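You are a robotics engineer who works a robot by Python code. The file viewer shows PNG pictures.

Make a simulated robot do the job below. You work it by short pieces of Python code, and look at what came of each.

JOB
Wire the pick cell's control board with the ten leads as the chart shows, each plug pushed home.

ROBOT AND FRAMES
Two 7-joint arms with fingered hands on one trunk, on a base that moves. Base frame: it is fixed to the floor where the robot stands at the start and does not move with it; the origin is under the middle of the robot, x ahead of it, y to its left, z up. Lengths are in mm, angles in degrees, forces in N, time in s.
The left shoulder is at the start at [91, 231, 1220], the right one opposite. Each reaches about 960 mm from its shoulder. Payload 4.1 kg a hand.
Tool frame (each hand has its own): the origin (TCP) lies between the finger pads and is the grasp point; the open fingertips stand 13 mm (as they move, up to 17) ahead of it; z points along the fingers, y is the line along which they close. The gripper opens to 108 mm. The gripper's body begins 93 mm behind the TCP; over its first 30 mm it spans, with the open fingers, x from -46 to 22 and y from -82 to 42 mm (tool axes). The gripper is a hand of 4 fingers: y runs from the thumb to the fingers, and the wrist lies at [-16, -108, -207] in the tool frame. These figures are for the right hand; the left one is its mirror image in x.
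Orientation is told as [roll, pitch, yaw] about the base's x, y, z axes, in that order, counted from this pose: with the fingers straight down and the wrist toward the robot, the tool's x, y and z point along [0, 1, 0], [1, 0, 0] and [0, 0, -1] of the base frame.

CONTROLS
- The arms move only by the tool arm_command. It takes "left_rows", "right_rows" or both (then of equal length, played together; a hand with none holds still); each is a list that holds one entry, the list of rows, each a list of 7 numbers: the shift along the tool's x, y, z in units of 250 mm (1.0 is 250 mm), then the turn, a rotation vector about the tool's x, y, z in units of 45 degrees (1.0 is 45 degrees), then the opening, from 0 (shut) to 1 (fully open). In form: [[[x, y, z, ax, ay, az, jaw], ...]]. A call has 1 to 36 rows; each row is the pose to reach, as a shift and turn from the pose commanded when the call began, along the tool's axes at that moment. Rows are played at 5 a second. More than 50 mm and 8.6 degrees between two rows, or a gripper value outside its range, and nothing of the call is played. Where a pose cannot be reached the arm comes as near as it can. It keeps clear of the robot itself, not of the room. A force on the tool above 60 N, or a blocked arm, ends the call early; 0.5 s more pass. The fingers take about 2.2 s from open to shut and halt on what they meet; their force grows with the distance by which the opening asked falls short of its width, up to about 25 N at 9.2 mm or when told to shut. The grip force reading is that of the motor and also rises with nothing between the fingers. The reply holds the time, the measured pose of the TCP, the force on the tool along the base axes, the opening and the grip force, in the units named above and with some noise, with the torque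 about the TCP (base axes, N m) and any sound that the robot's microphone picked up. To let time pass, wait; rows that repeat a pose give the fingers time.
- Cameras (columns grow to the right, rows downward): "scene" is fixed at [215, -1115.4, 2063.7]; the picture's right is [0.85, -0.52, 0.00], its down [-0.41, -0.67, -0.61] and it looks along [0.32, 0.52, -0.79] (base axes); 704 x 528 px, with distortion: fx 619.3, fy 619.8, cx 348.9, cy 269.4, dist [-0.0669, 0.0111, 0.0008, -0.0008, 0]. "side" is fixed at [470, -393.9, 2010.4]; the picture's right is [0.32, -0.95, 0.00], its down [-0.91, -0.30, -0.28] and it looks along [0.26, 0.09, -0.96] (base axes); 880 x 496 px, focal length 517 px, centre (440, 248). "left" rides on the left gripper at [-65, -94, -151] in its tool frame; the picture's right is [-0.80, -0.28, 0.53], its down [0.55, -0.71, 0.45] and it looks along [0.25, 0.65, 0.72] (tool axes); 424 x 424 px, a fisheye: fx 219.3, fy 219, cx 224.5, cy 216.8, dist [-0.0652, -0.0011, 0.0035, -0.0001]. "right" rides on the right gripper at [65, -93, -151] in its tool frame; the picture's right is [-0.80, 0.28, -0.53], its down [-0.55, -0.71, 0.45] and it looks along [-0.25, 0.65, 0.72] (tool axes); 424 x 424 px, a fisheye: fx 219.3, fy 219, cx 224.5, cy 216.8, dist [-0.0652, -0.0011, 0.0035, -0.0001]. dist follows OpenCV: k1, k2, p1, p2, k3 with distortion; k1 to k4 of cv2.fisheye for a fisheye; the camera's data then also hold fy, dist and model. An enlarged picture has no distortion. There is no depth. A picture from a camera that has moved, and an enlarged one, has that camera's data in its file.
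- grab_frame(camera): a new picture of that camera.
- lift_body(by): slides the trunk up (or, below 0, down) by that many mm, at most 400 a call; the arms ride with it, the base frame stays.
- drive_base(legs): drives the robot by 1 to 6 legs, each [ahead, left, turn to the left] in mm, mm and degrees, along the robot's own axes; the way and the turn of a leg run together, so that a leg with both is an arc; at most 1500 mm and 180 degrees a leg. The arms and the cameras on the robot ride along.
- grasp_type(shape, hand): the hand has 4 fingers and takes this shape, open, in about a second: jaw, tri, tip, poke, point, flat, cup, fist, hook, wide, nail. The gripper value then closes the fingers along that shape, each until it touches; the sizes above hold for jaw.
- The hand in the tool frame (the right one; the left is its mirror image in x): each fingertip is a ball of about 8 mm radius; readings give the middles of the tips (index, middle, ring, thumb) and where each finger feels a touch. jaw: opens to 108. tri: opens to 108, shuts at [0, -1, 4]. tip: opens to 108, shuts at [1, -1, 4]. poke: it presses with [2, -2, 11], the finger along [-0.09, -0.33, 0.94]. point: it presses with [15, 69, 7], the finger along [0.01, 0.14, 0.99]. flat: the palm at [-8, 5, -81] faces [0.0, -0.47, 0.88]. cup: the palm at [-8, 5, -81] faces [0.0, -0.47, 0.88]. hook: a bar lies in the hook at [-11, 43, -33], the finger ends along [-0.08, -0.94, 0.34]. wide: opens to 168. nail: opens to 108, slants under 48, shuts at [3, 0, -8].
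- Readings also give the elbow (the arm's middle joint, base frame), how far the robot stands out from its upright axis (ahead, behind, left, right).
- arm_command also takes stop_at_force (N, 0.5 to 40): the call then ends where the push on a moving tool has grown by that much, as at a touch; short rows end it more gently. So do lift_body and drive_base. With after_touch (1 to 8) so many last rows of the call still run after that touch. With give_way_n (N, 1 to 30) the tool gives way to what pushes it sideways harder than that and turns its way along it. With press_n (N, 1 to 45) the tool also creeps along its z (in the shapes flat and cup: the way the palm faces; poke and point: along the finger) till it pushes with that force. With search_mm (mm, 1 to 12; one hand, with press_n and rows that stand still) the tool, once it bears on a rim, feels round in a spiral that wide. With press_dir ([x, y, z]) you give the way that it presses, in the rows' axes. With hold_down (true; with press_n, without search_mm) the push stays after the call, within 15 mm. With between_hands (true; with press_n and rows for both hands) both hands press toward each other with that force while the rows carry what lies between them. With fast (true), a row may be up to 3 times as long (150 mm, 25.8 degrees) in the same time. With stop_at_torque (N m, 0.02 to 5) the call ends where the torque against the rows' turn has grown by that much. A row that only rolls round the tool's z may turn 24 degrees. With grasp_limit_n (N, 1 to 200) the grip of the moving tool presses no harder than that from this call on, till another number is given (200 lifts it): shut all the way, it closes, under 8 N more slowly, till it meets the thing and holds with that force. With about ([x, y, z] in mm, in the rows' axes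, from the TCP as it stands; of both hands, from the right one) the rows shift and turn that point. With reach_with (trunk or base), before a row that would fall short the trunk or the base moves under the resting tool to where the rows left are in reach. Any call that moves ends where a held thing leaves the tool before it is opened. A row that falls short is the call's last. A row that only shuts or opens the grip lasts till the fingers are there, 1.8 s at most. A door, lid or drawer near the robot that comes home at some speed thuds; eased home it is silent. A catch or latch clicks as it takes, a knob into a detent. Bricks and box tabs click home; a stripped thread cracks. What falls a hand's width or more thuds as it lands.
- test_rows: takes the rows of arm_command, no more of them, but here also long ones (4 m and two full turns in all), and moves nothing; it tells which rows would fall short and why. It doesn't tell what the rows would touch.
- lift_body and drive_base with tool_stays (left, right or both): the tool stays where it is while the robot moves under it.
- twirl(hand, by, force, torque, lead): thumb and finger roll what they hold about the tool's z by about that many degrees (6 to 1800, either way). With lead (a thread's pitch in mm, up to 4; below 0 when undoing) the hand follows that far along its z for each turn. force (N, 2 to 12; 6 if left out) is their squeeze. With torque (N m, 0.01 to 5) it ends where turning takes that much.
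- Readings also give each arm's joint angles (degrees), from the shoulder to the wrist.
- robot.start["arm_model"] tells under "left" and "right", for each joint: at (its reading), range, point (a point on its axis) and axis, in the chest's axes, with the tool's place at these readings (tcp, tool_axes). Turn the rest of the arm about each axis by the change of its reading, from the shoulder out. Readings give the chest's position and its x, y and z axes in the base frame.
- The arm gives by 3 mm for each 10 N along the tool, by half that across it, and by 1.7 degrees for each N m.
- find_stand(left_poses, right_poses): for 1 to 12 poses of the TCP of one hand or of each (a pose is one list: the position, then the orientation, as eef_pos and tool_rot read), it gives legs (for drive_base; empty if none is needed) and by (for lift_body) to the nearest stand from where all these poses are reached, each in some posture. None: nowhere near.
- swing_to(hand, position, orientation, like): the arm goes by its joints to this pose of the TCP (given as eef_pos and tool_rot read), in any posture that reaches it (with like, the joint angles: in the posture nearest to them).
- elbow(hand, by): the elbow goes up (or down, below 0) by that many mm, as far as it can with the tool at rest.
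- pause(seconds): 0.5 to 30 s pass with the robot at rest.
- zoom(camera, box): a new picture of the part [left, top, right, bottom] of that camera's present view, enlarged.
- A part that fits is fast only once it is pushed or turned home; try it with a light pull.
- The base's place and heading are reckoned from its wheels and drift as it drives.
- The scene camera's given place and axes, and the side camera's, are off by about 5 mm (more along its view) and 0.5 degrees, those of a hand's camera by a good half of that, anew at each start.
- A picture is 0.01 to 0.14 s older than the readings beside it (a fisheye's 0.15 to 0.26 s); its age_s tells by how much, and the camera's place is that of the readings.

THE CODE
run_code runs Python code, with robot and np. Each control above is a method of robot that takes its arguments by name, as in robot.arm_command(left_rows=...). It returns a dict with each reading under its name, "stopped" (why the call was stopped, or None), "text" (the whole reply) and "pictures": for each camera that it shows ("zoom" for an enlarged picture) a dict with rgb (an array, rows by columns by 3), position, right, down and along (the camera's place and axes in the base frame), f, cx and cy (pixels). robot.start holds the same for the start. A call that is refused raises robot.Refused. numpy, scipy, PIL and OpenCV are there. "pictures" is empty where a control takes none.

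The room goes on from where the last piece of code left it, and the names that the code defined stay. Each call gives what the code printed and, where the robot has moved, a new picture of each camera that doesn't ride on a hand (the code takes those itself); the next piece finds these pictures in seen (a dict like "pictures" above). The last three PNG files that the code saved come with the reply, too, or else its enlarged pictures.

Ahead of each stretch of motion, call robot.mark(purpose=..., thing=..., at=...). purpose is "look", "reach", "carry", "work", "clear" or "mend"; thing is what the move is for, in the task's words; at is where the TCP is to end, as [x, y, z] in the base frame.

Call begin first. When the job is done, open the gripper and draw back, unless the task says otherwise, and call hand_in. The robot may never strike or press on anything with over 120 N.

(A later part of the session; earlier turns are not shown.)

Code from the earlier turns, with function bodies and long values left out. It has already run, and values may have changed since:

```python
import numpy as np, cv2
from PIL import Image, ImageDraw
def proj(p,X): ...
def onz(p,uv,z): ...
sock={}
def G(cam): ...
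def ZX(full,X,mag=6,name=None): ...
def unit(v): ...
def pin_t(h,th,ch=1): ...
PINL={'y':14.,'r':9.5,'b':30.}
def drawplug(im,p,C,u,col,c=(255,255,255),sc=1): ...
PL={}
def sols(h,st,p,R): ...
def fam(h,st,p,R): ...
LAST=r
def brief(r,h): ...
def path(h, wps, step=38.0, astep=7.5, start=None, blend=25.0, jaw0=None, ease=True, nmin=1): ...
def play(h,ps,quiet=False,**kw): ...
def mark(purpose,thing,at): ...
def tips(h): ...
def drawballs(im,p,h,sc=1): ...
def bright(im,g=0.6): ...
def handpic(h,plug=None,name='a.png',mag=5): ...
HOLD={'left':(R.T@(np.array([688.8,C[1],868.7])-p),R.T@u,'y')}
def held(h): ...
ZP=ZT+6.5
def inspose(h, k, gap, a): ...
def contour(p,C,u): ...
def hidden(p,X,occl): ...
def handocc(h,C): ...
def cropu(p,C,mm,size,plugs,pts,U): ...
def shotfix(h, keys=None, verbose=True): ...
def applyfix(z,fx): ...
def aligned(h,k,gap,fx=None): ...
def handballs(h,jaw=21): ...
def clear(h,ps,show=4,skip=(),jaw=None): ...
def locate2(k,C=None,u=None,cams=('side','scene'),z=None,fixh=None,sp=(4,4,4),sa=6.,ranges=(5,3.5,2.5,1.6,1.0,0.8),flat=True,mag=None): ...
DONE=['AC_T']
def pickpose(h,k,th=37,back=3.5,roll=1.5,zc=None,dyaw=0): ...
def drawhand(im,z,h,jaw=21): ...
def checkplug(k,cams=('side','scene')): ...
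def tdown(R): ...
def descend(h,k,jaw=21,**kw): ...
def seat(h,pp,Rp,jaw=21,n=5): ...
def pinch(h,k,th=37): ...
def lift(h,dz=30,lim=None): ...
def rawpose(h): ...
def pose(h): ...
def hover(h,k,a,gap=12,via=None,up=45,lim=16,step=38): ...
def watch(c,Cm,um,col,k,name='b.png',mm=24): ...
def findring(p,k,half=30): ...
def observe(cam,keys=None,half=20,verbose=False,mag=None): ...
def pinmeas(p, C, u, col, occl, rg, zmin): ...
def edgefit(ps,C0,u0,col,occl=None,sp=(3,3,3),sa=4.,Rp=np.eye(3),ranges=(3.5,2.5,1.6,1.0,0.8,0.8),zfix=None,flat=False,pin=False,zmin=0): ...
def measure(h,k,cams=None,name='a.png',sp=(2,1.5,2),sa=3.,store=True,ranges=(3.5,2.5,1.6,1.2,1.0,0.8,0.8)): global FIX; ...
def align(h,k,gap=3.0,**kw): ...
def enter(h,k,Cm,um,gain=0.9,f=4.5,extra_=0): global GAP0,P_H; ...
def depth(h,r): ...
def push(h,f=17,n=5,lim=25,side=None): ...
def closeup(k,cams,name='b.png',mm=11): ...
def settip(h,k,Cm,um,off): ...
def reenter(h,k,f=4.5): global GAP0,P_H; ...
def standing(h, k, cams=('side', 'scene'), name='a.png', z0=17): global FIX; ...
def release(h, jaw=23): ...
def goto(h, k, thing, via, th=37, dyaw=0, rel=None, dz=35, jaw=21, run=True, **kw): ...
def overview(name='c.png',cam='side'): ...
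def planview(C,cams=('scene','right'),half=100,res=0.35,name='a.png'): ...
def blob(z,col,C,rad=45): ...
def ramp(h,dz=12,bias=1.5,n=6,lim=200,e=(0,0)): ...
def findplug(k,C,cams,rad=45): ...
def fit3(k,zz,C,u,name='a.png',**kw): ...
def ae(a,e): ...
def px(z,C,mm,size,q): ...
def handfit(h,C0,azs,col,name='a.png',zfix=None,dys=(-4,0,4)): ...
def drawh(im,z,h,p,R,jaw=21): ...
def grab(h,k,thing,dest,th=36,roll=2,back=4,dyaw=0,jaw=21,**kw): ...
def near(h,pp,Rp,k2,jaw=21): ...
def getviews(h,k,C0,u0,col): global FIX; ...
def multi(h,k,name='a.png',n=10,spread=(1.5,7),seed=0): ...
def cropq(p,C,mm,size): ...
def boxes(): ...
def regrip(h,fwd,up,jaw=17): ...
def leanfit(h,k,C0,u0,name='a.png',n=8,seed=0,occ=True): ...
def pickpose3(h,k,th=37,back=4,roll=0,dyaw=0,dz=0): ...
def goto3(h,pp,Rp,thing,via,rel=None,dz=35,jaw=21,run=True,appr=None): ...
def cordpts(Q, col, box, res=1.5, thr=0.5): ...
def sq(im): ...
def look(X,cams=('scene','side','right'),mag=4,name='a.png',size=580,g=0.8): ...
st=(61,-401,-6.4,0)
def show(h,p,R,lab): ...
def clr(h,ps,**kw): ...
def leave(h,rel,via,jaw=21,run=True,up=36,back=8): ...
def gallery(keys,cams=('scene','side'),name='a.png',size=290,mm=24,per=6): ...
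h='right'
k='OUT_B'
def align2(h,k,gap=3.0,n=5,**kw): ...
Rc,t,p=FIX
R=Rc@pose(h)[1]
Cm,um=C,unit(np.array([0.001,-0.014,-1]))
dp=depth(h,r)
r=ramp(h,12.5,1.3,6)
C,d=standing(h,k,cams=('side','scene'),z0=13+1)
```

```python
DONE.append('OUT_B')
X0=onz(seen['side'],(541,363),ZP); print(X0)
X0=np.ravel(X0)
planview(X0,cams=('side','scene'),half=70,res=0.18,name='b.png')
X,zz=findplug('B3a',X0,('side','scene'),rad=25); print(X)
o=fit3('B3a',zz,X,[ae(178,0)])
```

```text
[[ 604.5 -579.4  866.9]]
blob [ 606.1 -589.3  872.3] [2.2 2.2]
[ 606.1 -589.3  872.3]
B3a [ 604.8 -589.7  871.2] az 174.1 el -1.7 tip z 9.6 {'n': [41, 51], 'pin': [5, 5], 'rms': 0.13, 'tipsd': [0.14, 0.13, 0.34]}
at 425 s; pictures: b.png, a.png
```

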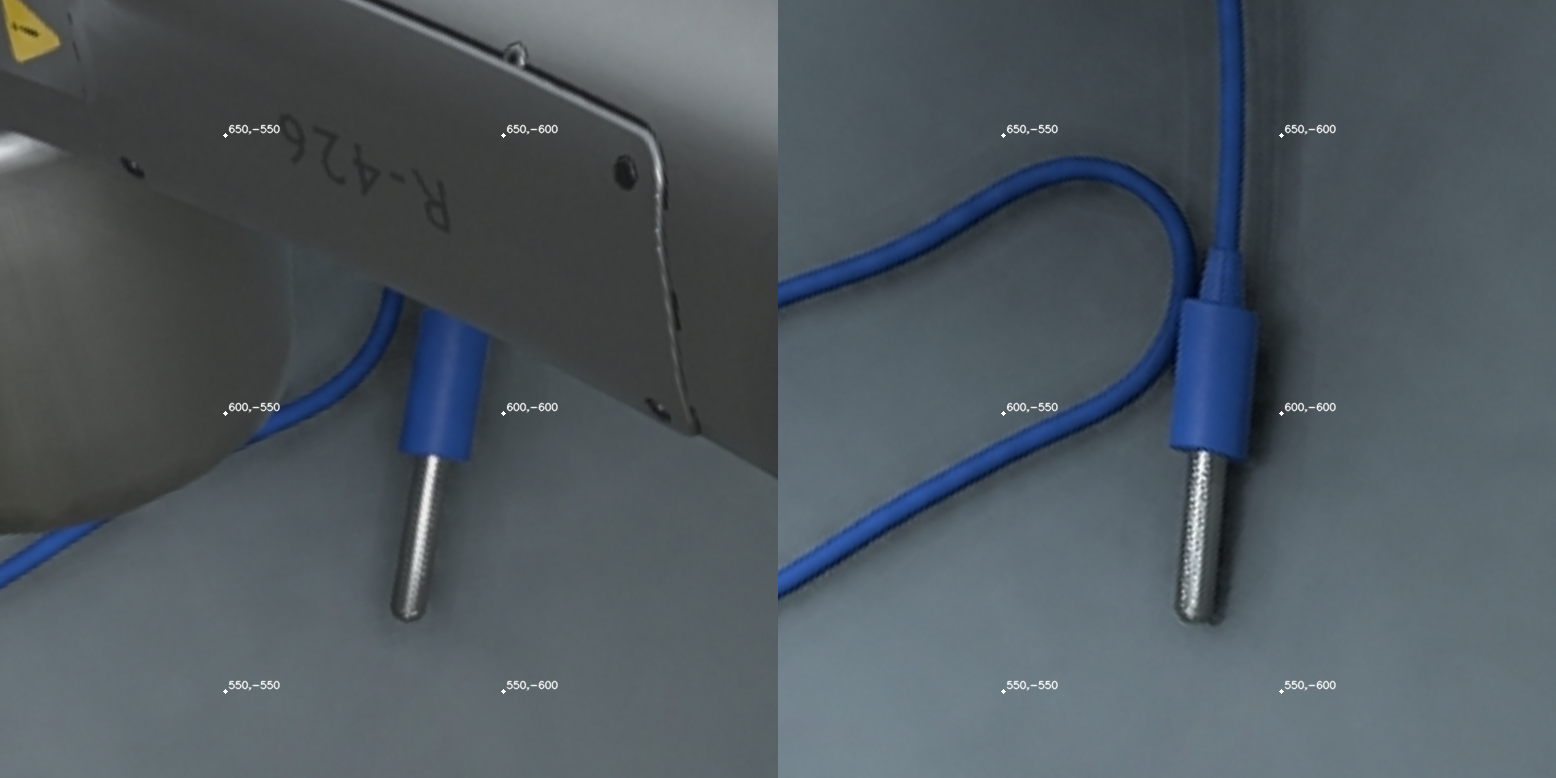

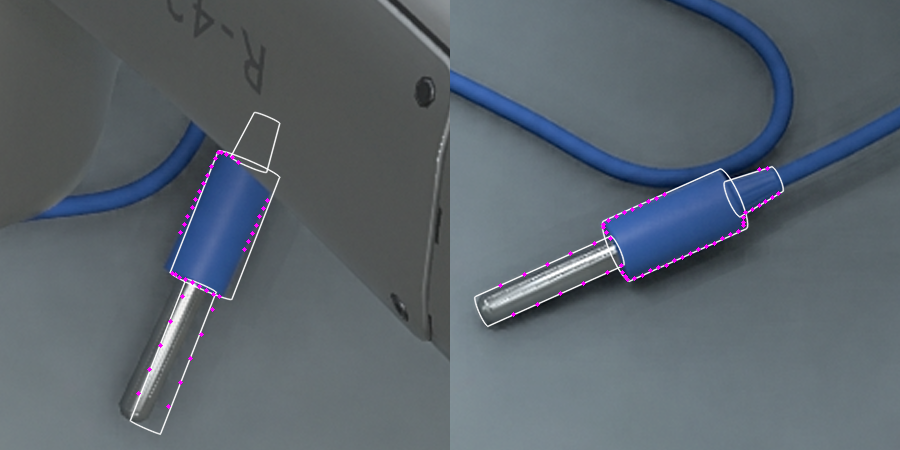

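```python
Image.fromarray(locate2('B3a',C=np.array([605.5,-588,ZP]),u=174,z=ZP)).save('a.png')
a=locate2('B2a',C=np.array([560,-396,ZP]),u=118,z=ZP); b=locate2('B2b',C=np.array([527,-414,ZP]),u=116,z=ZP)
Image.fromarray(np.vstack([a,b])).save('b.png')
HL=HOLD['left']; HR=HOLD['right']
for hh in('left','right'):
  HOLD[hh]=(np.array([0.8*(1 if hh=='left' else -1),-2,7]),pin_t(hh,37),'b')
  for kk in('OUT_C','PUMP'):
    for a_ in((-70,-55,-40,-25,-10,6,20) if hh=='left' else (-6,10,25)):
        pp,Rp=inspose(hh,kk,-30,a_); f=fam(hh,st,pp,Rp)
        print(hh,kk,a_,'margin',round(f[0]),np.round(f[1]).astype(int).tolist() if f[1] is not None else None,clr(hh,(pp,Rp,20),show=2))
HOLD['left']=HL; HOLD['right']=HR
for kk in('B2a','B2b'):
    for hh in('left','right'):
        pp,Rp=pickpose(hh,kk,th=38,roll=2,back=4); show(hh,pp,Rp,hh+kk)
```

```text
B3a [ 606.  -587.9  866.9] az 175.2 el 0.0 {'n': [15, 39], 'pin': [], 'rms': 0.1, 'tipsd': [0.16, 0.41, 0.18]}
B2a [ 559.6 -396.1  866.9] az 117.8 el -0.0 {'n': [57, 0], 'pin': [], 'rms': 0.05, 'tipsd': [0.3, 0.19, 0.18]}
B2b [ 526.4 -414.2  866.9] az 116.5 el -0.0 {'n': [57, 0], 'pin': [], 'rms': 0.04, 'tipsd': [0.3, 0.19, 0.18]}
left OUT_C -70 margin 33 [96, 21, -99, 74, -131, 49, -41] clear: middle/sleeveOUT_B -3@0, ring/sleeveOUT_B 0@0
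left OUT_C -55 margin 38 [101, 15, -104, 71, -126, 60, -28] clear: middle/sleeveOUT_B -3@0, index/sleeveOUT_B 4@0
left OUT_C -40 margin 31 [102, 8, -106, 63, -119, 70, -21] clear: index/sleeveOUT_B -3@0, index/plugOUT_B 0@0
left OUT_C -25 margin 24 [102, 1, -106, 51, -112, 79, -18] clear: index/sleeveOUT_B -5@0, index/plugOUT_B -1@0
left OUT_C -10 margin 15 [99, -8, -104, 31, -109, 88, -19] clear: index/plugOUT_B -0@0, index/sleeveOUT_B 1@0
left OUT_C 6 margin -9 None clear: index/plugOUT_B 5@0, ttip/AC 7@0
left OUT_C 20 margin -9 None clear: ttip/AC 7@0, itip/AC 7@0
left PUMP -70 margin 46 [91, 23, -95, 52, -117, 37, -70] clear: ttip/mPUMP 7@0, itip/mPUMP 7@0
left PUMP -55 margin 41 [96, 18, -101, 52, -120, 49, -50] clear: ttip/mPUMP 7@0, itip/mPUMP 7@0
left PUMP -40 margin 34 [97, 11, -103, 44, -117, 60, -41] clear: ttip/mPUMP 7@0, itip/mPUMP 7@0
left PUMP -25 margin 24 [96, 1, -102, 29, -114, 71, -38] clear: ttip/mPUMP 7@0, itip/mPUMP 7@0
left PUMP -10 margin -9 None clear: ttip/mPUMP 7@0, itip/mPUMP 7@0
left PUMP 6 margin -9 None clear: ttip/mPUMP 7@0, itip/mPUMP 7@0
left PUMP 20 margin -9 None clear: ttip/mPUMP 7@0, itip/mPUMP 7@0
right OUT_C -6 margin 31 [100, 28, -111, 77, -113, 84, -3] clear: thumb/plugOUT_B 7@0, ttip/AC 7@0
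right OUT_C 10 margin 38 [98, 35, -109, 87, -124, 76, -9] clear: ttip/AC 7@0, itip/AC 7@0
right OUT_C 25 margin 30 [95, 42, -105, 93, -134, 68, -19] clear: ttip/AC 7@0, itip/AC 7@0
right PUMP -6 margin 36 [96, 13, -106, 39, -112, 79, -26] clear: ttip/mPUMP 7@0, itip/mPUMP 7@0
right PUMP 10 margin 42 [97, 22, -105, 55, -118, 70, -28] clear: ttip/mPUMP 7@0, itip/mPUMP 7@0
right PUMP 25 margin 41 [96, 29, -104, 64, -123, 59, -35] clear: ttip/mPUMP 7@0, itip/mPUMP 7@0
leftB2a [(16, [107, 1, -122, 93, 105, -99, 117]), (12, [103, 1, -123, 69, -82, 103, -85])]
rightB2a [(11, [76, 18, -97, 48, -35, 104, -14]), (3, [65, 17, -56, 67, 124, -112, -162])]
leftB2b [(17, [109, -2, -121, 95, 108, -98, 121]), (13, [105, -2, -123, 72, -79, 102, -82])]
rightB2b [(18, [74, 25, -94, 62, -37, 97, -9]), (7, [61, 23, -56, 80, 125, -108, -156])]
at 425 s; pictures: a.png, b.png
```

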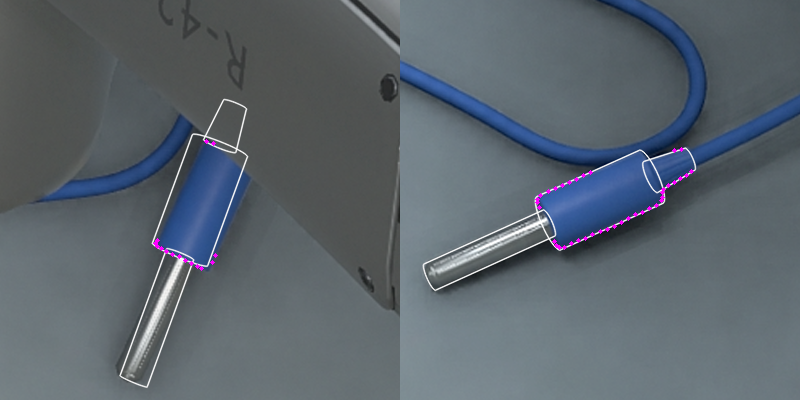

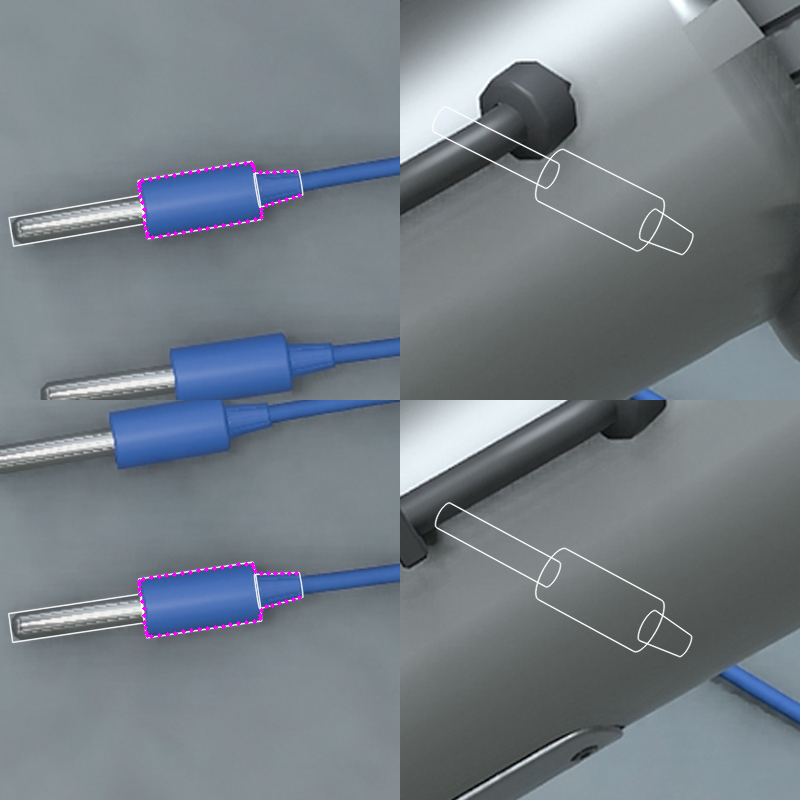

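```python
h='right'
names,A=handballs(h); print(list(zip(names,np.round(A).astype(int).tolist())))
for kk,k2 in(('B2b','B2a'),('B2a','B2b')):
  for dy in(-12,0,12):
    pp,Rp=pickpose(h,kk,th=39,roll=2,back=4,dyaw=dy); f=fam(h,st,pp,Rp); s=sols(h,st,pp,Rp)
    print(kk,dy,end=' '); near(h,pp,Rp,k2); print('    ',clr(h,(pp,Rp,21),show=5),round(f[0]),[(round(a[0]),np.round(a[1]).astype(int).tolist()) for a in s[:1]])
```

```text
[('itip', [0, 18, 4, 8]), ('ttip', [-1, -18, 4, 8]), ('index', [2, 26, -11, 10]), ('index', [3, 30, -20, 10]), ('index', [4, 33, -29, 10]), ('index', [5, 37, -38, 10]), ('index', [5, 37, -38, 10]), ('index', [7, 35, -53, 11]), ('index', [8, 32, -67, 11]), ('index', [10, 30, -82, 12]), ('thumb', [-2, -28, -18, 10]), ('thumb', [-2, -33, -28, 11]), ('thumb', [-3, -37, -38, 12]), ('thumb', [-3, -42, -48, 13]), ('thumb', [-3, -42, -48, 13]), ('thumb', [-2, -45, -60, 15]), ('thumb', [-1, -47, -73, 17]), ('thumb', [0, -50, -85, 19]), ('thumb', [0, -50, -85, 19]), ('thumb', [-2, -52, -97, 20]), ('thumb', [-3, -53, -108, 21]), ('thumb', [-5, -55, -120, 22]), ('middle', [-9, -4, -51, 8]), ('middle', [-9, -1, -46, 8]), ('middle', [-9, 1, -41, 9]), ('middle', [-9, 4, -36, 10]), ('middle', [-9, 4, -36, 10]), ('middle', [-9, 13, -37, 10]), ('middle', [-9, 23, -38, 10]), ('middle', [-9, 32, -39, 10]), ('middle', [-9, 32, -39, 10]), ('middle', [-9, 31, -54, 11]), ('middle', [-9, 31, -70, 11]), ('middle', [-9, 30, -85, 12]), ('ring', [-27, -7, -60, 8]), ('ring', [-27, -4, -54, 8]), ('ring', [-27, -2, -48, 9]), ('ring', [-27, 1, -42, 10]), ('ring', [-27, 1, -42, 10]), ('ring', [-27, 10, -42, 10]), ('ring', [-28, 20, -41, 10]), ('ring', [-28, 29, -41, 10]), ('ring', [-28, 29, -41, 10]), ('ring', [-29, 28, -56, 11]), ('ring', [-31, 28, -70, 11]), ('ring', [-32, 27, -85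, 12]), ('palm', [8, 27, -92, 14]), ('palm', [8, 15, -97, 15]), ('palm', [8, 2, -103, 16]), ('palm', [8, -10, -108, 17]), ('palm', [8, -10, -108, 17]), ('palm', [8, -22, -115, 18]), ('palm', [8, -33, -123, 19]), ('palm', [8, -45, -130, 20]), ('palm', [-12, 27, -92, 14]), ('palm', [-12, 15, -97, 15]), ('palm', [-12, 2, -103, 16]), ('palm', [-12, -10, -108, 17]), ('palm', [-12, -10, -108, 17]), ('palm', [-12, -22, -115, 18]), ('palm', [-12, -33, -123, 19]), ('palm', [-12, -45, -130, 20]), ('palm', [-32, 27, -92, 14]), ('palm', [-32, 15, -97, 15]), ('palm', [-32, 2, -103, 16]), ('palm', [-32, -10, -108, 17]), ('palm', [-32, -10, -108, 17]), ('palm', [-32, -22, -115, 18]), ('palm', [-32, -33, -123, 19]), ('palm', [-32, -45, -130, 20]), ('wrist', [-14, -62, -146, 42]), ('wrist', [-15, -70, -156, 44]), ('wrist', [-15, -77, -166, 46]), ('wrist', [-16, -85, -176, 48]), ('wrist', [-16, -85, -176, 48]), ('wrist', [-16, -93, -186, 50]), ('wrist', [-16, -100, -197, 53]), ('wrist', [-16, -108, -207, 55]), ('wrist', [-16, -108, -207, 55]), ('wrist', [-16, -120, -223, 55]), ('wrist', [-16, -133, -239, 55]), ('wrist', [-16, -145, -255, 55]), ('cam', [65, -94, -151, 19]), ('cam', [62, -98, -156, 18]), ('cam', [58, -101, -160, 17]), ('cam', [55, -105, -165, 16]), ('cam', [55, -105, -165, 16]), ('cam', [47, -100, -168, 15]), ('cam', [38, -95, -172, 13]), ('cam', [30, -90, -175, 12])]
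B2b -12 near B2a (np.float64(4.997990862714609), 'ttip')
     clear: index/table 7@0, thumb/table 13@0 28 [(25, [67, 31, -84, 70, -42, 90, 3])]
B2b 0 near B2a (np.float64(4.516386901508437), 'ttip')
     clear: index/table 7@0, thumb/table 13@0 19 [(18, [74, 25, -94, 62, -38, 97, -9])]
B2b 12 near B2a (np.float64(2.0223494310484007), 'thumb')
     clear: index/table 7@0, thumb/table 13@0 11 [(10, [79, 19, -103, 54, -36, 105, -20])]
B2a -12 near B2b (np.float64(-1.2943455144419538), 'index')
     clear: index/table 7@0, thumb/table 13@0 23 [(21, [70, 25, -87, 58, -39, 94, -1])]
B2a 0 near B2b (np.float64(1.9253214608499611), 'index')
     clear: index/table 7@0, cam/AC 11@0, thumb/table 13@0 13 [(12, [76, 18, -97, 48, -35, 103, -14])]
B2a 12 near B2b (np.float64(5.948247733089747), 'itip')
     clear: cam/AC -0@0, index/table 7@0, thumb/table 13@0, wrist/sleeveIN_A 24@0, cam/plugIN_A 24@0 3 [(3, [80, 11, -106, 38, -34, 112, -26])]
at 425 s; pictures: none, as the robot has not moved
```

```python
k='B2b'
r=goto(h,k,'blue lead for OUT C-PUMP, first plug',via=[(700,-540,1000,0.3),(570,-440,975,0.85)],th=39,roll=2,back=5,dyaw=-6,rel='blue plug in OUT B',run=True)
handpic(h,(PL[k][0],PL[k][1],'b'))
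print(LAST['right_fingertips'])
```

```text
pick clear: index/table 7@0, thumb/table 13@0
way clear: 
test: every row is in reach
right fingertips at the last pose, as now bent (base frame): [[522.0, -424.0, 859.0], [551.0, -462.0, 909.0], [553.0, -456.0, 928.0], [541.0, -418.0, 859.0]]
right t 430.8 pos [531.1, -421.1, 906.2] rot [-51.0, -2.0, -159.8] F [0.8, -0.3, 0.5] T [0.0, -0.01, 0.02] open 22.2 grip 0.0 q [82, 32, -104, 74, -26, 86, -7]  
[[1.0, 18.0, 4.7], [-9.9, -3.7, -51.1], [-26.7, -8.1, -60.6], [-1.0, -19.4, 3.0]]
at 431 s; pictures: scene, side, a.png
```

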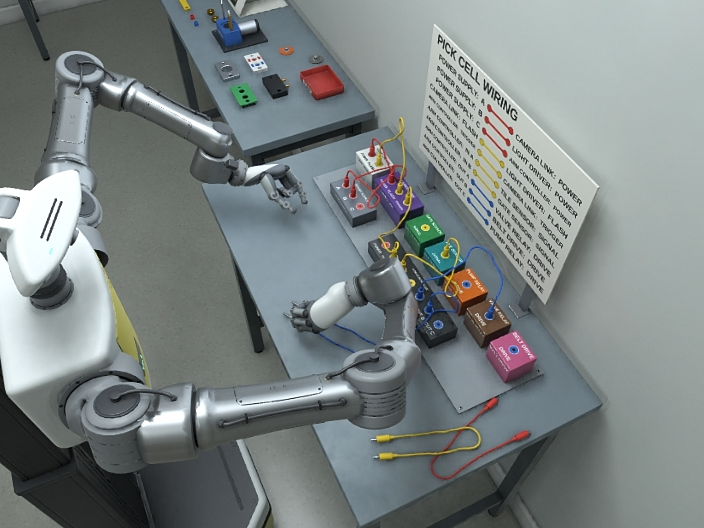

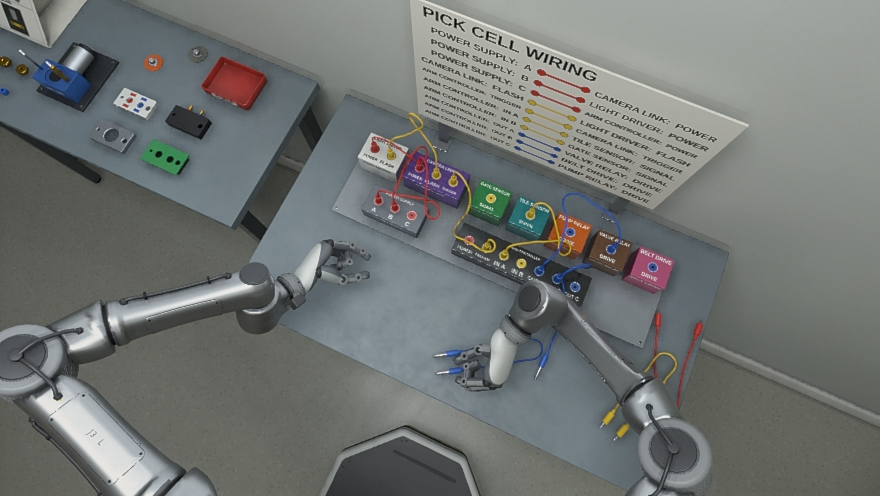

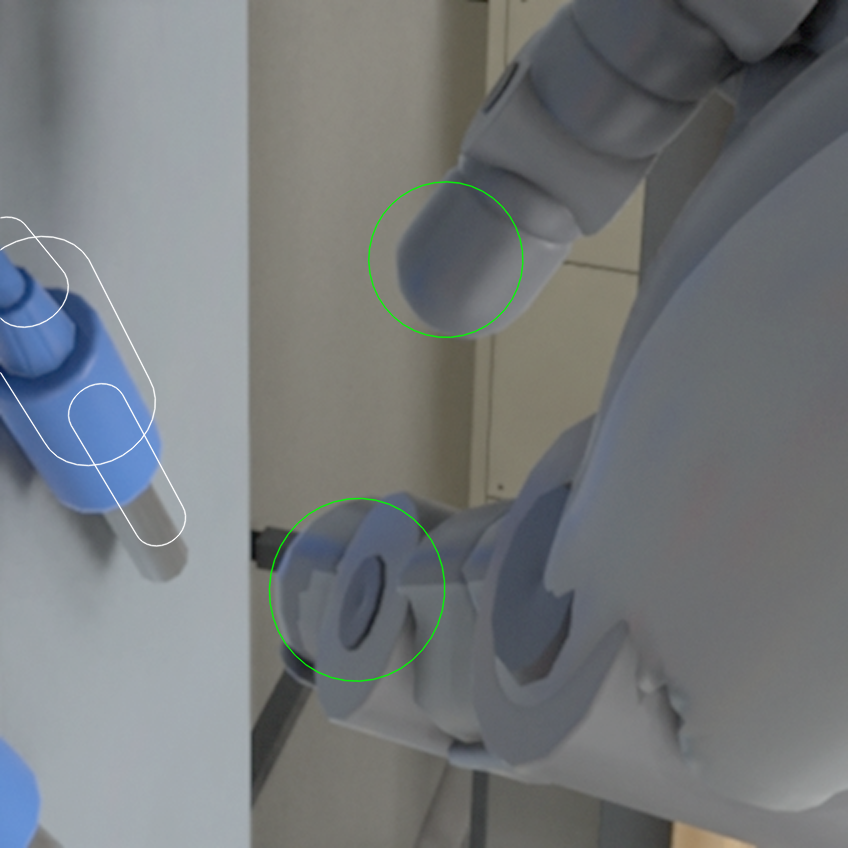

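```python
def tipviews(h,cams=('side','scene','left'),mm=40,size=620,name='a.png',plugs=()):
    p,R=pose(h); T=tips(h); ims=[]
    for c in cams:
        f=G(c); z=ZX(f,p,6 if c in('side','scene') else 8)
        if c in('left','right'): z=applyfix(z,shotfix(c,None,False))
        im=z['rgb'].copy(); sc=3; im=cv2.resize(bright(im,0.7),None,fx=sc,fy=sc,interpolation=cv2.INTER_CUBIC); drawballs(im,z,h,sc)
        for pl in plugs: drawplug(im,z,*pl,sc=sc)
        uv=np.ravel(proj(z,p))[:2]*sc; w=int(mm*z['f']/np.linalg.norm(p-z['position'])*sc)
        ims.append(cv2.resize(cv2.getRectSubPix(im,(2*w,2*w),(float(uv[0]),float(uv[1]))),(size,size),interpolation=cv2.INTER_AREA))
    Image.fromarray(np.hstack(ims)).save(name)
print(pose(h)[0],rawpose(h)[0],LAST['right_eef_pos'])
tipviews(h,plugs=[(PL[k][0],PL[k][1],'b'),(PL['B2a'][0],PL['B2a'][1],'b')],mm=50)
fx=shotfix('right'); print(fx)
```

```text
[ 530.7 -420.6  907.5] [ 531.1 -421.1  906.2] [531.1, -421.1, 906.2]
no sockets seen
(array([[1., 0., 0.],
       [0., 1., 0.],
       [0., 0., 1.]]), array([0., 0., 0.]), array([ 530.7, -420.6,  907.5]))
at 431 s; pictures: a.png
```

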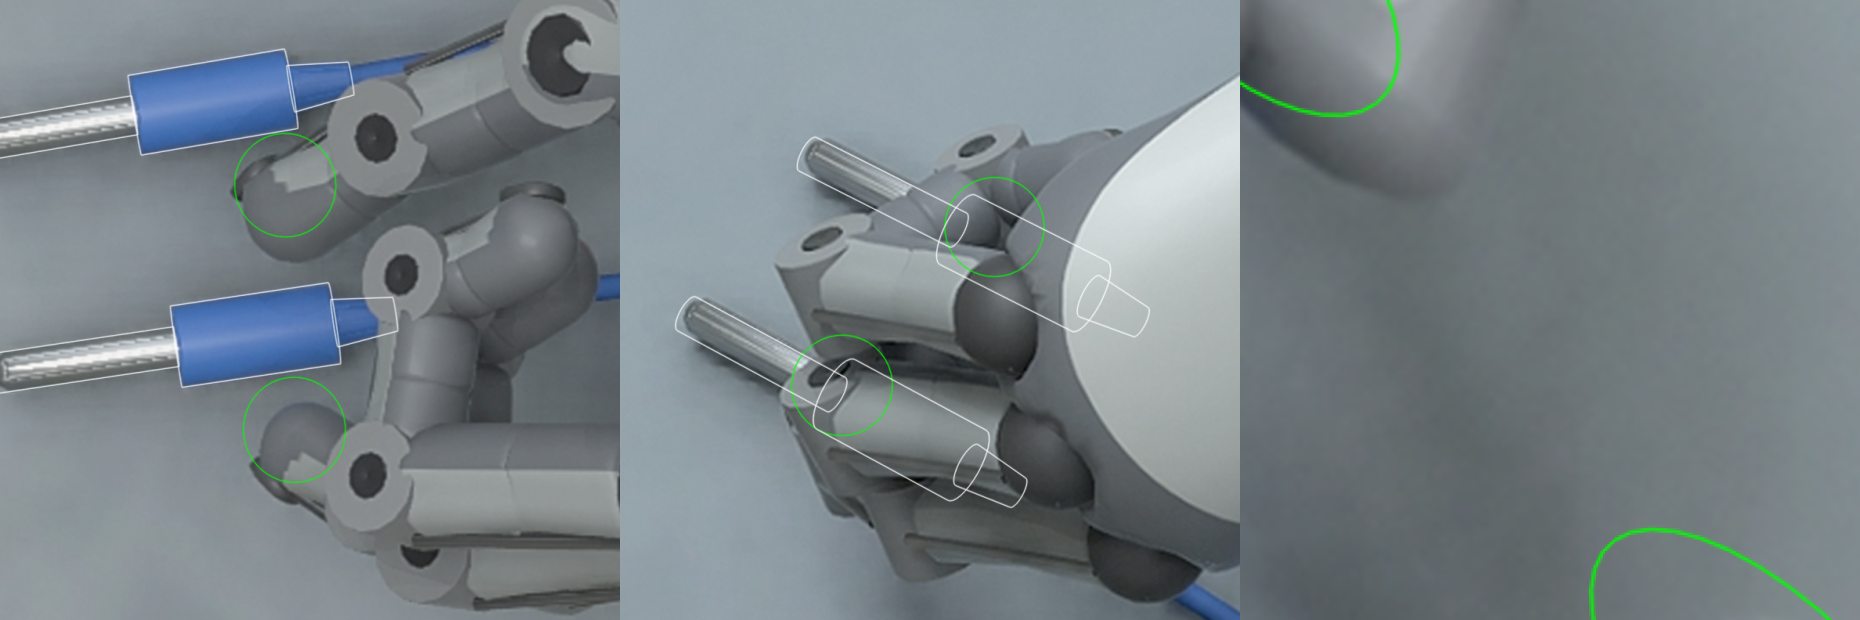

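```python
PL[k]=(PL[k][0]+[3.1,3.6,0],PL[k][1])
ok=grab(h,k,'blue lead OUT C-PUMP, first plug','OUT_C',th=39,roll=2,back=5,dyaw=-6); print(ok,LAST['right_fingertips'],LAST.get('right_touch'),HOLD['right'])
tipviews(h,cams=('side','scene'),name='b.png',plugs=[held(h)])
```

```text
right t 432.6 pos [533.9, -418.8, 873.0] rot [-50.8, -2.4, -159.2] F [0.5, 0.9, 0.3] T [0.04, 0.0, -0.01] open 22.2 grip 0.0 q [80, 29, -105, 70, -27, 87, -9]  
 miss [0.5 0.3 0.4] touch None
right t 434.1 pos [533.0, -419.6, 871.0] rot [-50.9, -2.2, -159.4] F [0.4, -1.0, 2.7] T [0.04, -0.07, 0.0] open 21.5 grip 0.1 q [80, 29, -105, 70, -27, 87, -10]  
 tips z [8.5 9.7] touch [None, None, None, [3.7, -22.8, 13.2]] mean [0.53, -0.19, 4.25]
right t 435.8 pos [532.8, -419.4, 871.9] rot [-51.0, -2.0, -159.3] F [1.2, 0.1, 2.4] T [0.0, -0.04, 0.05] open 3.3 grip 5.9 q [80, 30, -104, 70, -27, 87, -10]  
 touch [[2.0, 6.5, 5.3], None, None, [1.6, -7.8, 6.2]] tips [[0.8, 10.9, 4.7], [-0.1, -13.5, 5.0]]
 hold [-1.1 -0.6 10.4] [-0.629, -0.004, 0.777]
 tips z [9.  8.6]
right t 436.9 pos [533.3, -419.1, 883.9] rot [-50.9, -2.2, -159.3] F [-0.1, -0.1, 0.7] T [0.01, 0.01, -0.01] open 4.0 grip 5.5 q [80, 30, -104, 71, -27, 87, -8]  
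 touch [[2.0, 6.1, 6.4], None, None, [2.8, -6.6, 5.6]] tips [[0.8, 10.9, 4.7], [-0.1, -13.5, 5.0]]
True [[0.8, 10.9, 4.7], [-9.6, -2.1, -62.9], [-26.7, -5.1, -69.6], [-0.1, -13.5, 5.0]] [[2.0, 6.1, 6.4], None, None, [2.8, -6.6, 5.6]] (array([-1.1, -0.6, 10.4]), array([-0.6, -0. ,  0.8]), 'b')
at 437 s; pictures: scene, side, a.png, b.png
```

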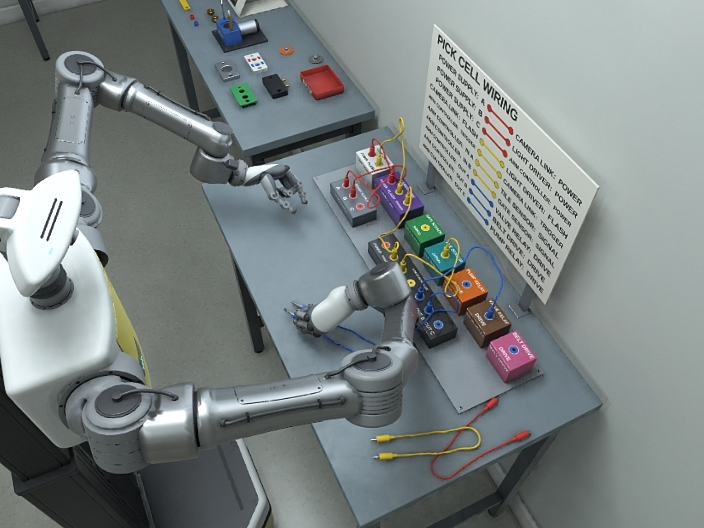

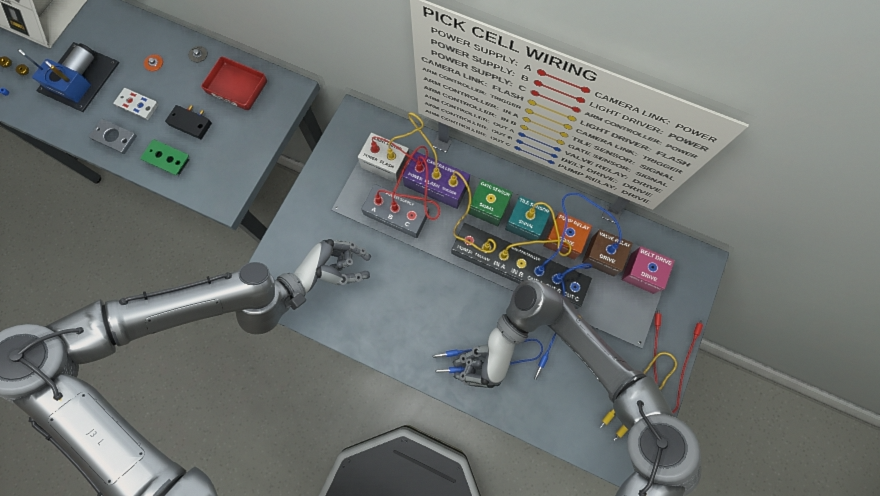

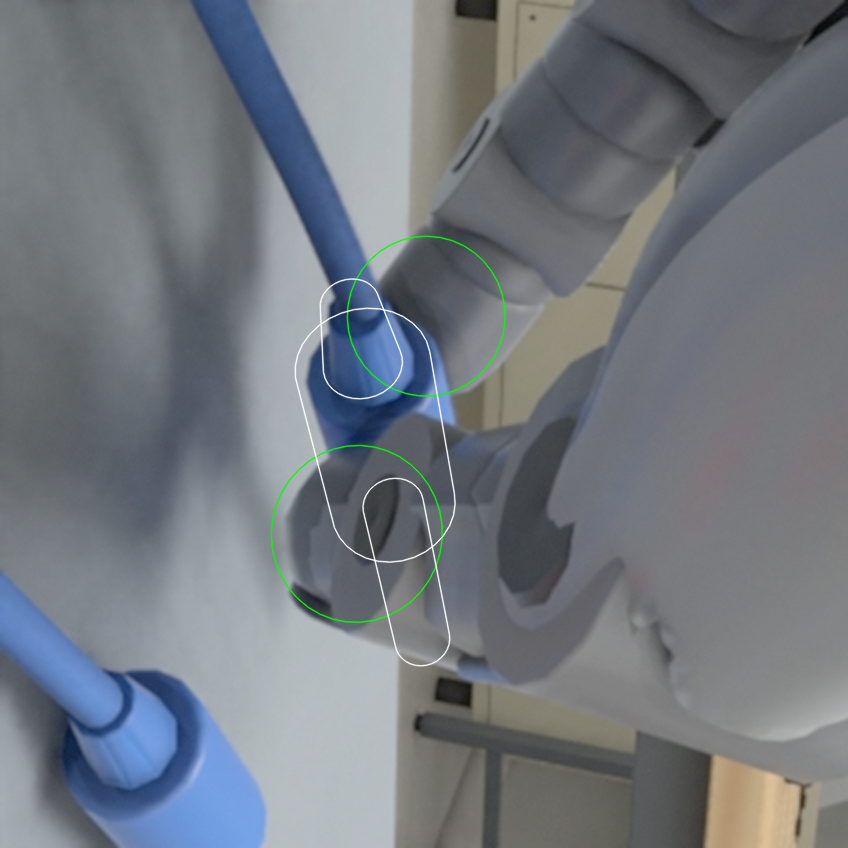

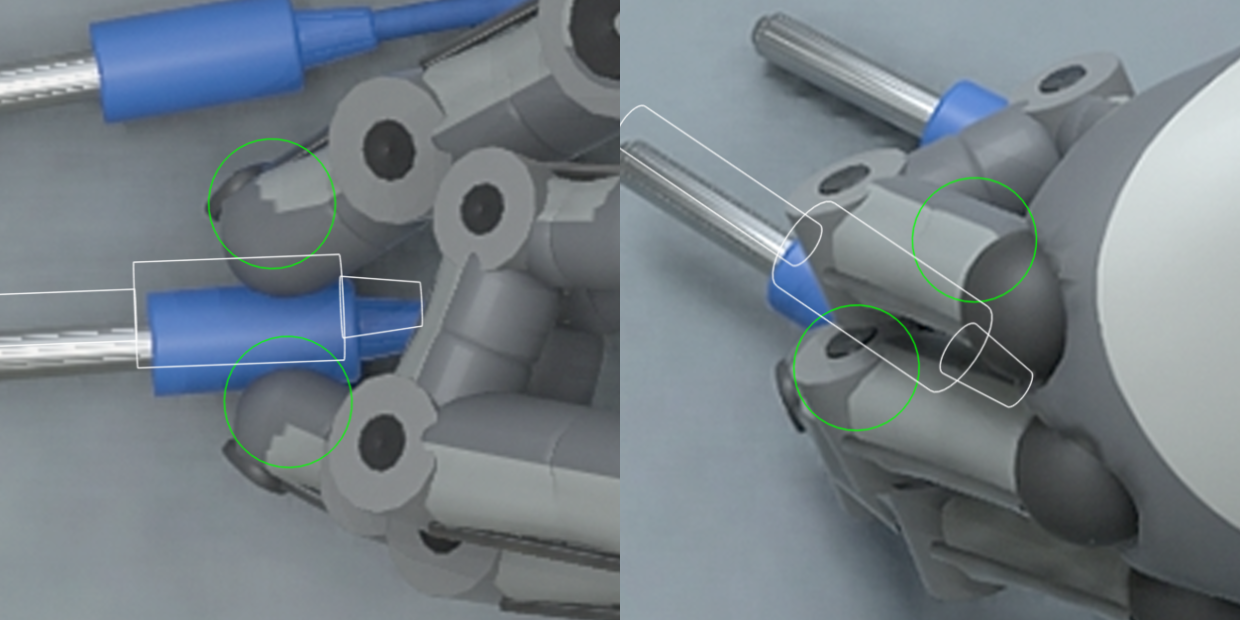

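```python
HOLD[h]=(np.array([-0.8,-1.5,8.5]),pin_t(h,39),'b'); k='OUT_C'
hover(h,k,12,gap=12,via=[(555,-450,950,0.3),(670,-575,1015,0.85)],lim=14,up=35)
print(LAST['right_fingertips'])
def body(h,k,name='a.png',n=4,pin=False,spread=(1.2,3),seed=0,use=None):
    C0,u0,col=held(h); ps=getviews(h,k,C0,u0,col); Rc,t,p=FIX; R=Rc@pose(h)[1]; c,ut,col=HOLD[h]; C0=p+t+R@c; u0=R@ut; rg=np.random.default_rng(seed); B=[]
    if use: ps=[ps[i] for i in use]
    for i in range(n):
        u1=unit(u0+(rg.normal(size=3)*spread[1]/57.3 if i else 0)); C1=C0+(rg.normal(size=3)*spread[0] if i else 0)
        o=edgefit(ps,C1,u1,col,lambda C:handocc(h,C-R@ut*3.),sp=(3,3,3),sa=6,Rp=R,ranges=(3.5,2.5,1.6,1.2,1.0,0.8,0.8),pin=pin,zmin=sock[k][2])
        B.append((sum(o[2]['n'])/(0.5+o[2]['rms']),o))
    B.sort(key=lambda a:-a[0]); print('shift',t)
    for s,o in B[:3]: print(round(s),'tool',R.T@(o[0]-p-t),'tip',o[0]+o[1]*(13+PINL[col])-sock[k],'lean',np.degrees(o[1][:2]),o[2])
    C,u,info,U=B[0][1]; HOLD[h]=(R.T@(C-p-t),R.T@u,col); mm=27+PINL[col]*0.4
    Image.fromarray(np.hstack([bright(cropu(z,C+u*(PINL[col]*0.5+1),mm,480,[(C,u,col)],[sock[k]],a),0.75) for z,a in zip(ps,U)])).save(name); return C,u
Cm,um=body(h,k)
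look(sock[k]+[-20,0,30],cams=('scene','side','left'),mag=5,name='c.png')
```

```text
clear: 
test: every row is in reach
right fingertips at the last pose, as now bent (base frame): [[777.0, -620.0, 967.0], [725.0, -618.0, 1014.0], [706.0, -619.0, 1008.0], [770.0, -597.0, 967.0]]
right t 441.1 pos [769.6, -608.4, 969.8] rot [39.0, 0.0, -78.2] F [0.5, 0.2, -0.7] T [0.0, -0.03, 0.03] open 4.5 grip 6.6 q [113, 33, -124, 92, -116, 66, -2]  
 touch [[2.3, 5.1, 4.4], None, None, [2.0, -7.3, 5.0]] None
[[0.7, 9.6, 4.3], [-9.3, -1.0, -63.6], [-26.5, -4.2, -71.1], [-0.1, -11.7, 4.2]]
shift [-0.4 -1.9 -1.1]
126 tool [-0.3 -1.1  8.1] tip [-1.7 -3.2 13.4] lean [-1.7 -3.2] {'n': [23, 22, 16, 26], 'pin': [], 'rms': 0.19, 'tipsd': [0.66, 0.92, 0.2]}
124 tool [-0.3 -0.9  8.2] tip [-1.3 -3.7 13.4] lean [-1.4 -3.6] {'n': [23, 22, 16, 26], 'pin': [], 'rms': 0.2, 'tipsd': [0.66, 0.92, 0.17]}
123 tool [-0.2 -0.8  8.2] tip [-1.2 -3.9 13.4] lean [-1.3 -3.8] {'n': [23, 22, 16, 26], 'pin': [], 'rms': 0.21, 'tipsd': [0.67, 0.93, 0.17]}
at 441 s; pictures: scene, side, a.png, c.png
```

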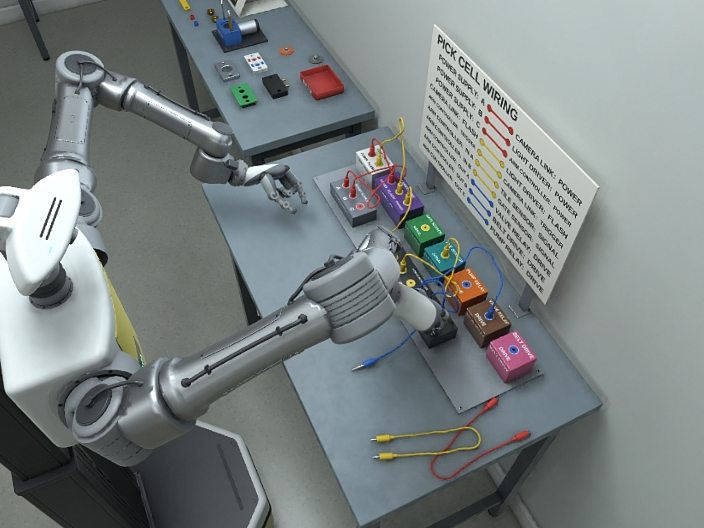

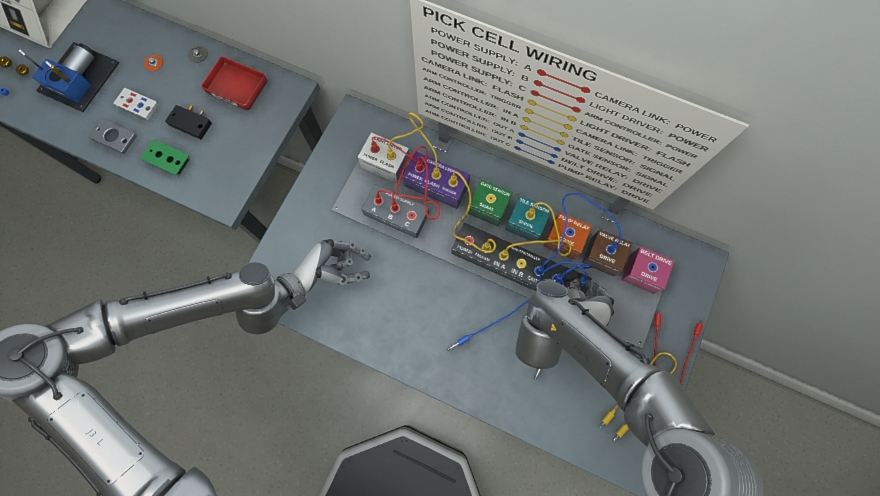

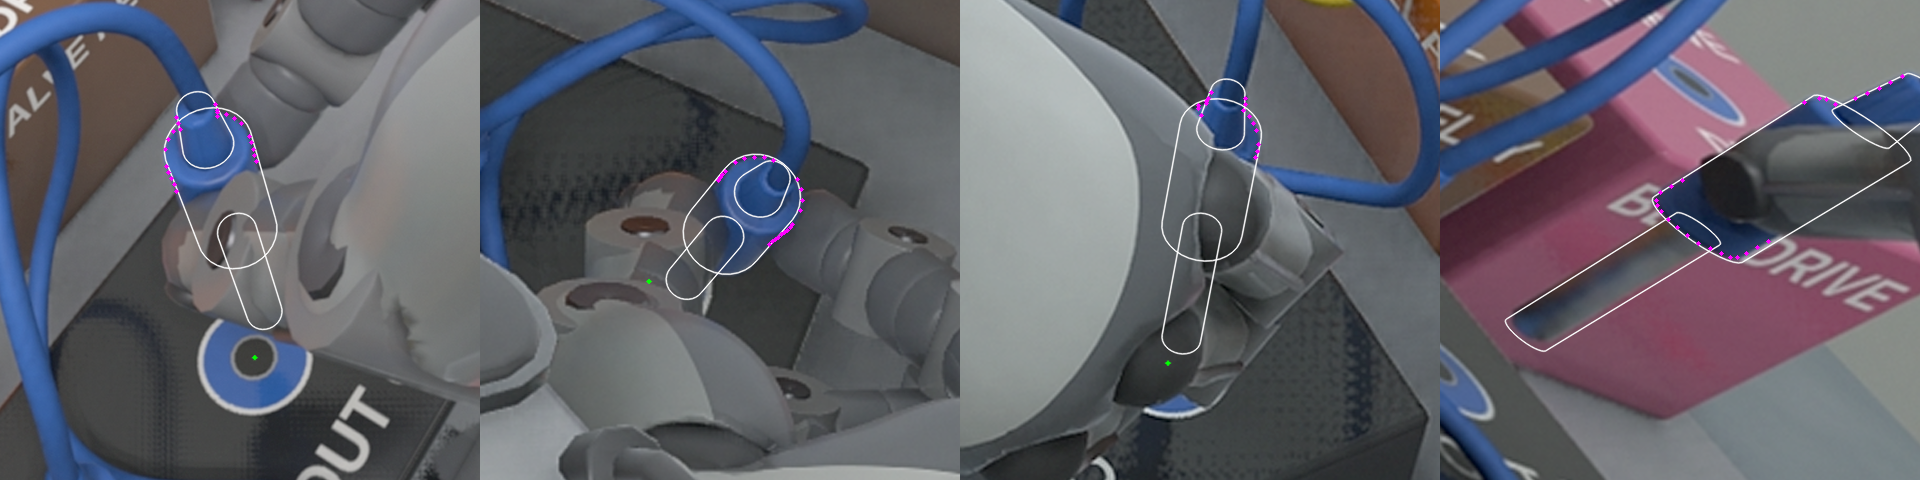

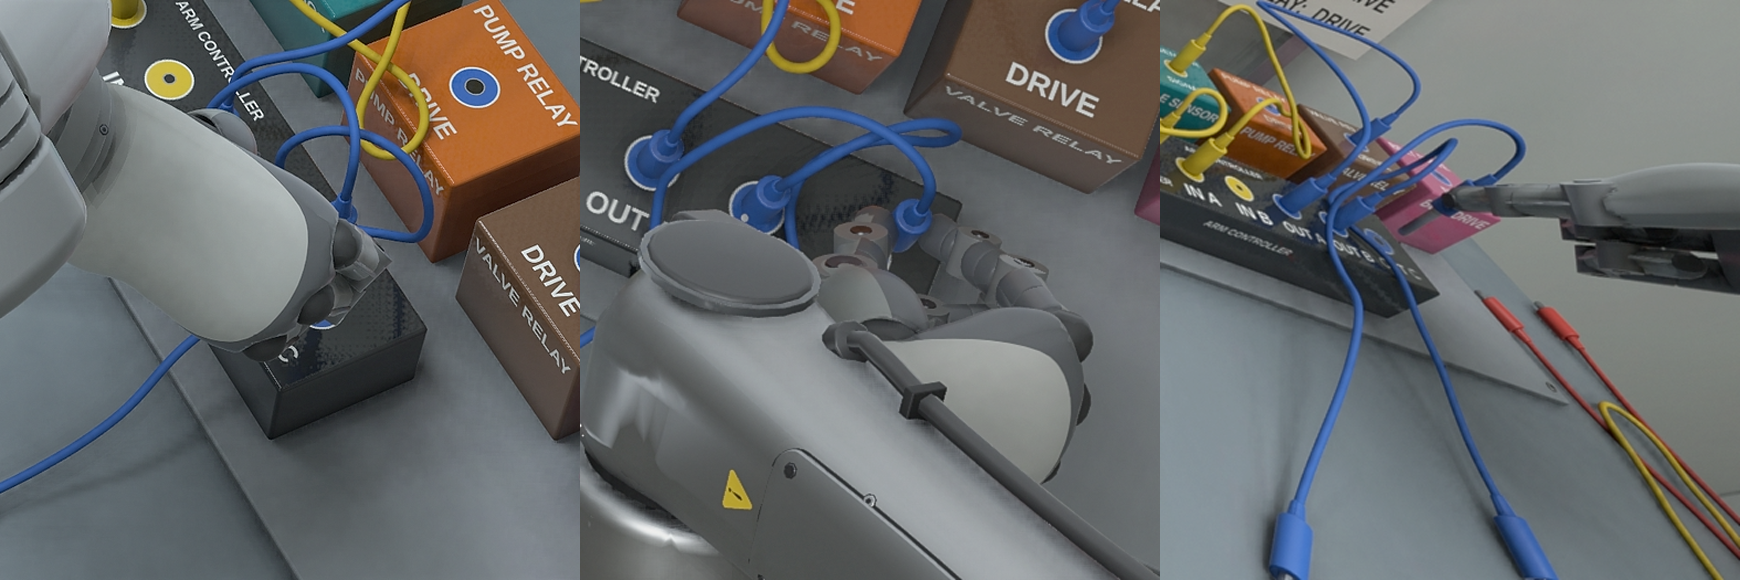

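```python
def setlean(h,Cm,um,lx,ly,pivot=-8):
    Rc,t,p=FIX; R=Rc@pose(h)[1]; u2=unit(np.array([np.radians(lx),np.radians(ly),-1.])); C2=Cm+um*pivot-u2*pivot
    HOLD[h]=(R.T@(C2-p-t),R.T@u2,HOLD[h][2]); return C2,u2
def align3(h,k,gap=2.5,**kw):
    pa,Ra=aligned(h,k,gap); ps=path(h,[(pa,Ra,0)],step=6,astep=2.5); ps+=[ps[-1]]*2
    r=play(h,ps,quiet=True,**kw); brief(r,h); print(r.get(h+'_touch'),np.array(r[h+'_fingertips'])[[0,3]].tolist()); return body(h,k,spread=(0.8,2))
Cm,um=setlean(h,Cm,um,-1.5,-2.2)
Cm,um=align3(h,k)
closeup(k,('scene','left','side'))
```

```text
right t 442.4 pos [770.5, -609.6, 959.3] rot [40.8, 2.0, -78.3] F [1.0, -0.4, -0.3] T [0.0, -0.01, 0.01] open 4.9 grip 6.0 q [112, 34, -124, 93, -118, 65, 2]  
[[2.1, 5.2, 5.4], None, None, [2.3, -6.8, 5.0]] [[0.7, 9.6, 4.3], [-0.1, -11.7, 4.2]]
shift [ 0.1 -0.8  0.8]
142 tool [-0.4 -0.9  8.1] tip [ 0.3 -3.3  3. ] lean [ 0.7 -1.4] {'n': [26, 24, 16, 26], 'pin': [], 'rms': 0.15, 'tipsd': [0.63, 0.94, 0.19]}
142 tool [-0.4 -0.9  8.1] tip [ 0.3 -3.2  3. ] lean [ 0.7 -1.3] {'n': [26, 24, 16, 26], 'pin': [], 'rms': 0.15, 'tipsd': [0.63, 0.94, 0.19]}
142 tool [-0.4 -0.9  8.1] tip [ 0.2 -3.3  3. ] lean [ 0.6 -1.4] {'n': [26, 25, 15, 26], 'pin': [], 'rms': 0.15, 'tipsd': [0.65, 0.94, 0.21]}
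at 442 s; pictures: scene, side, a.png, b.png
```

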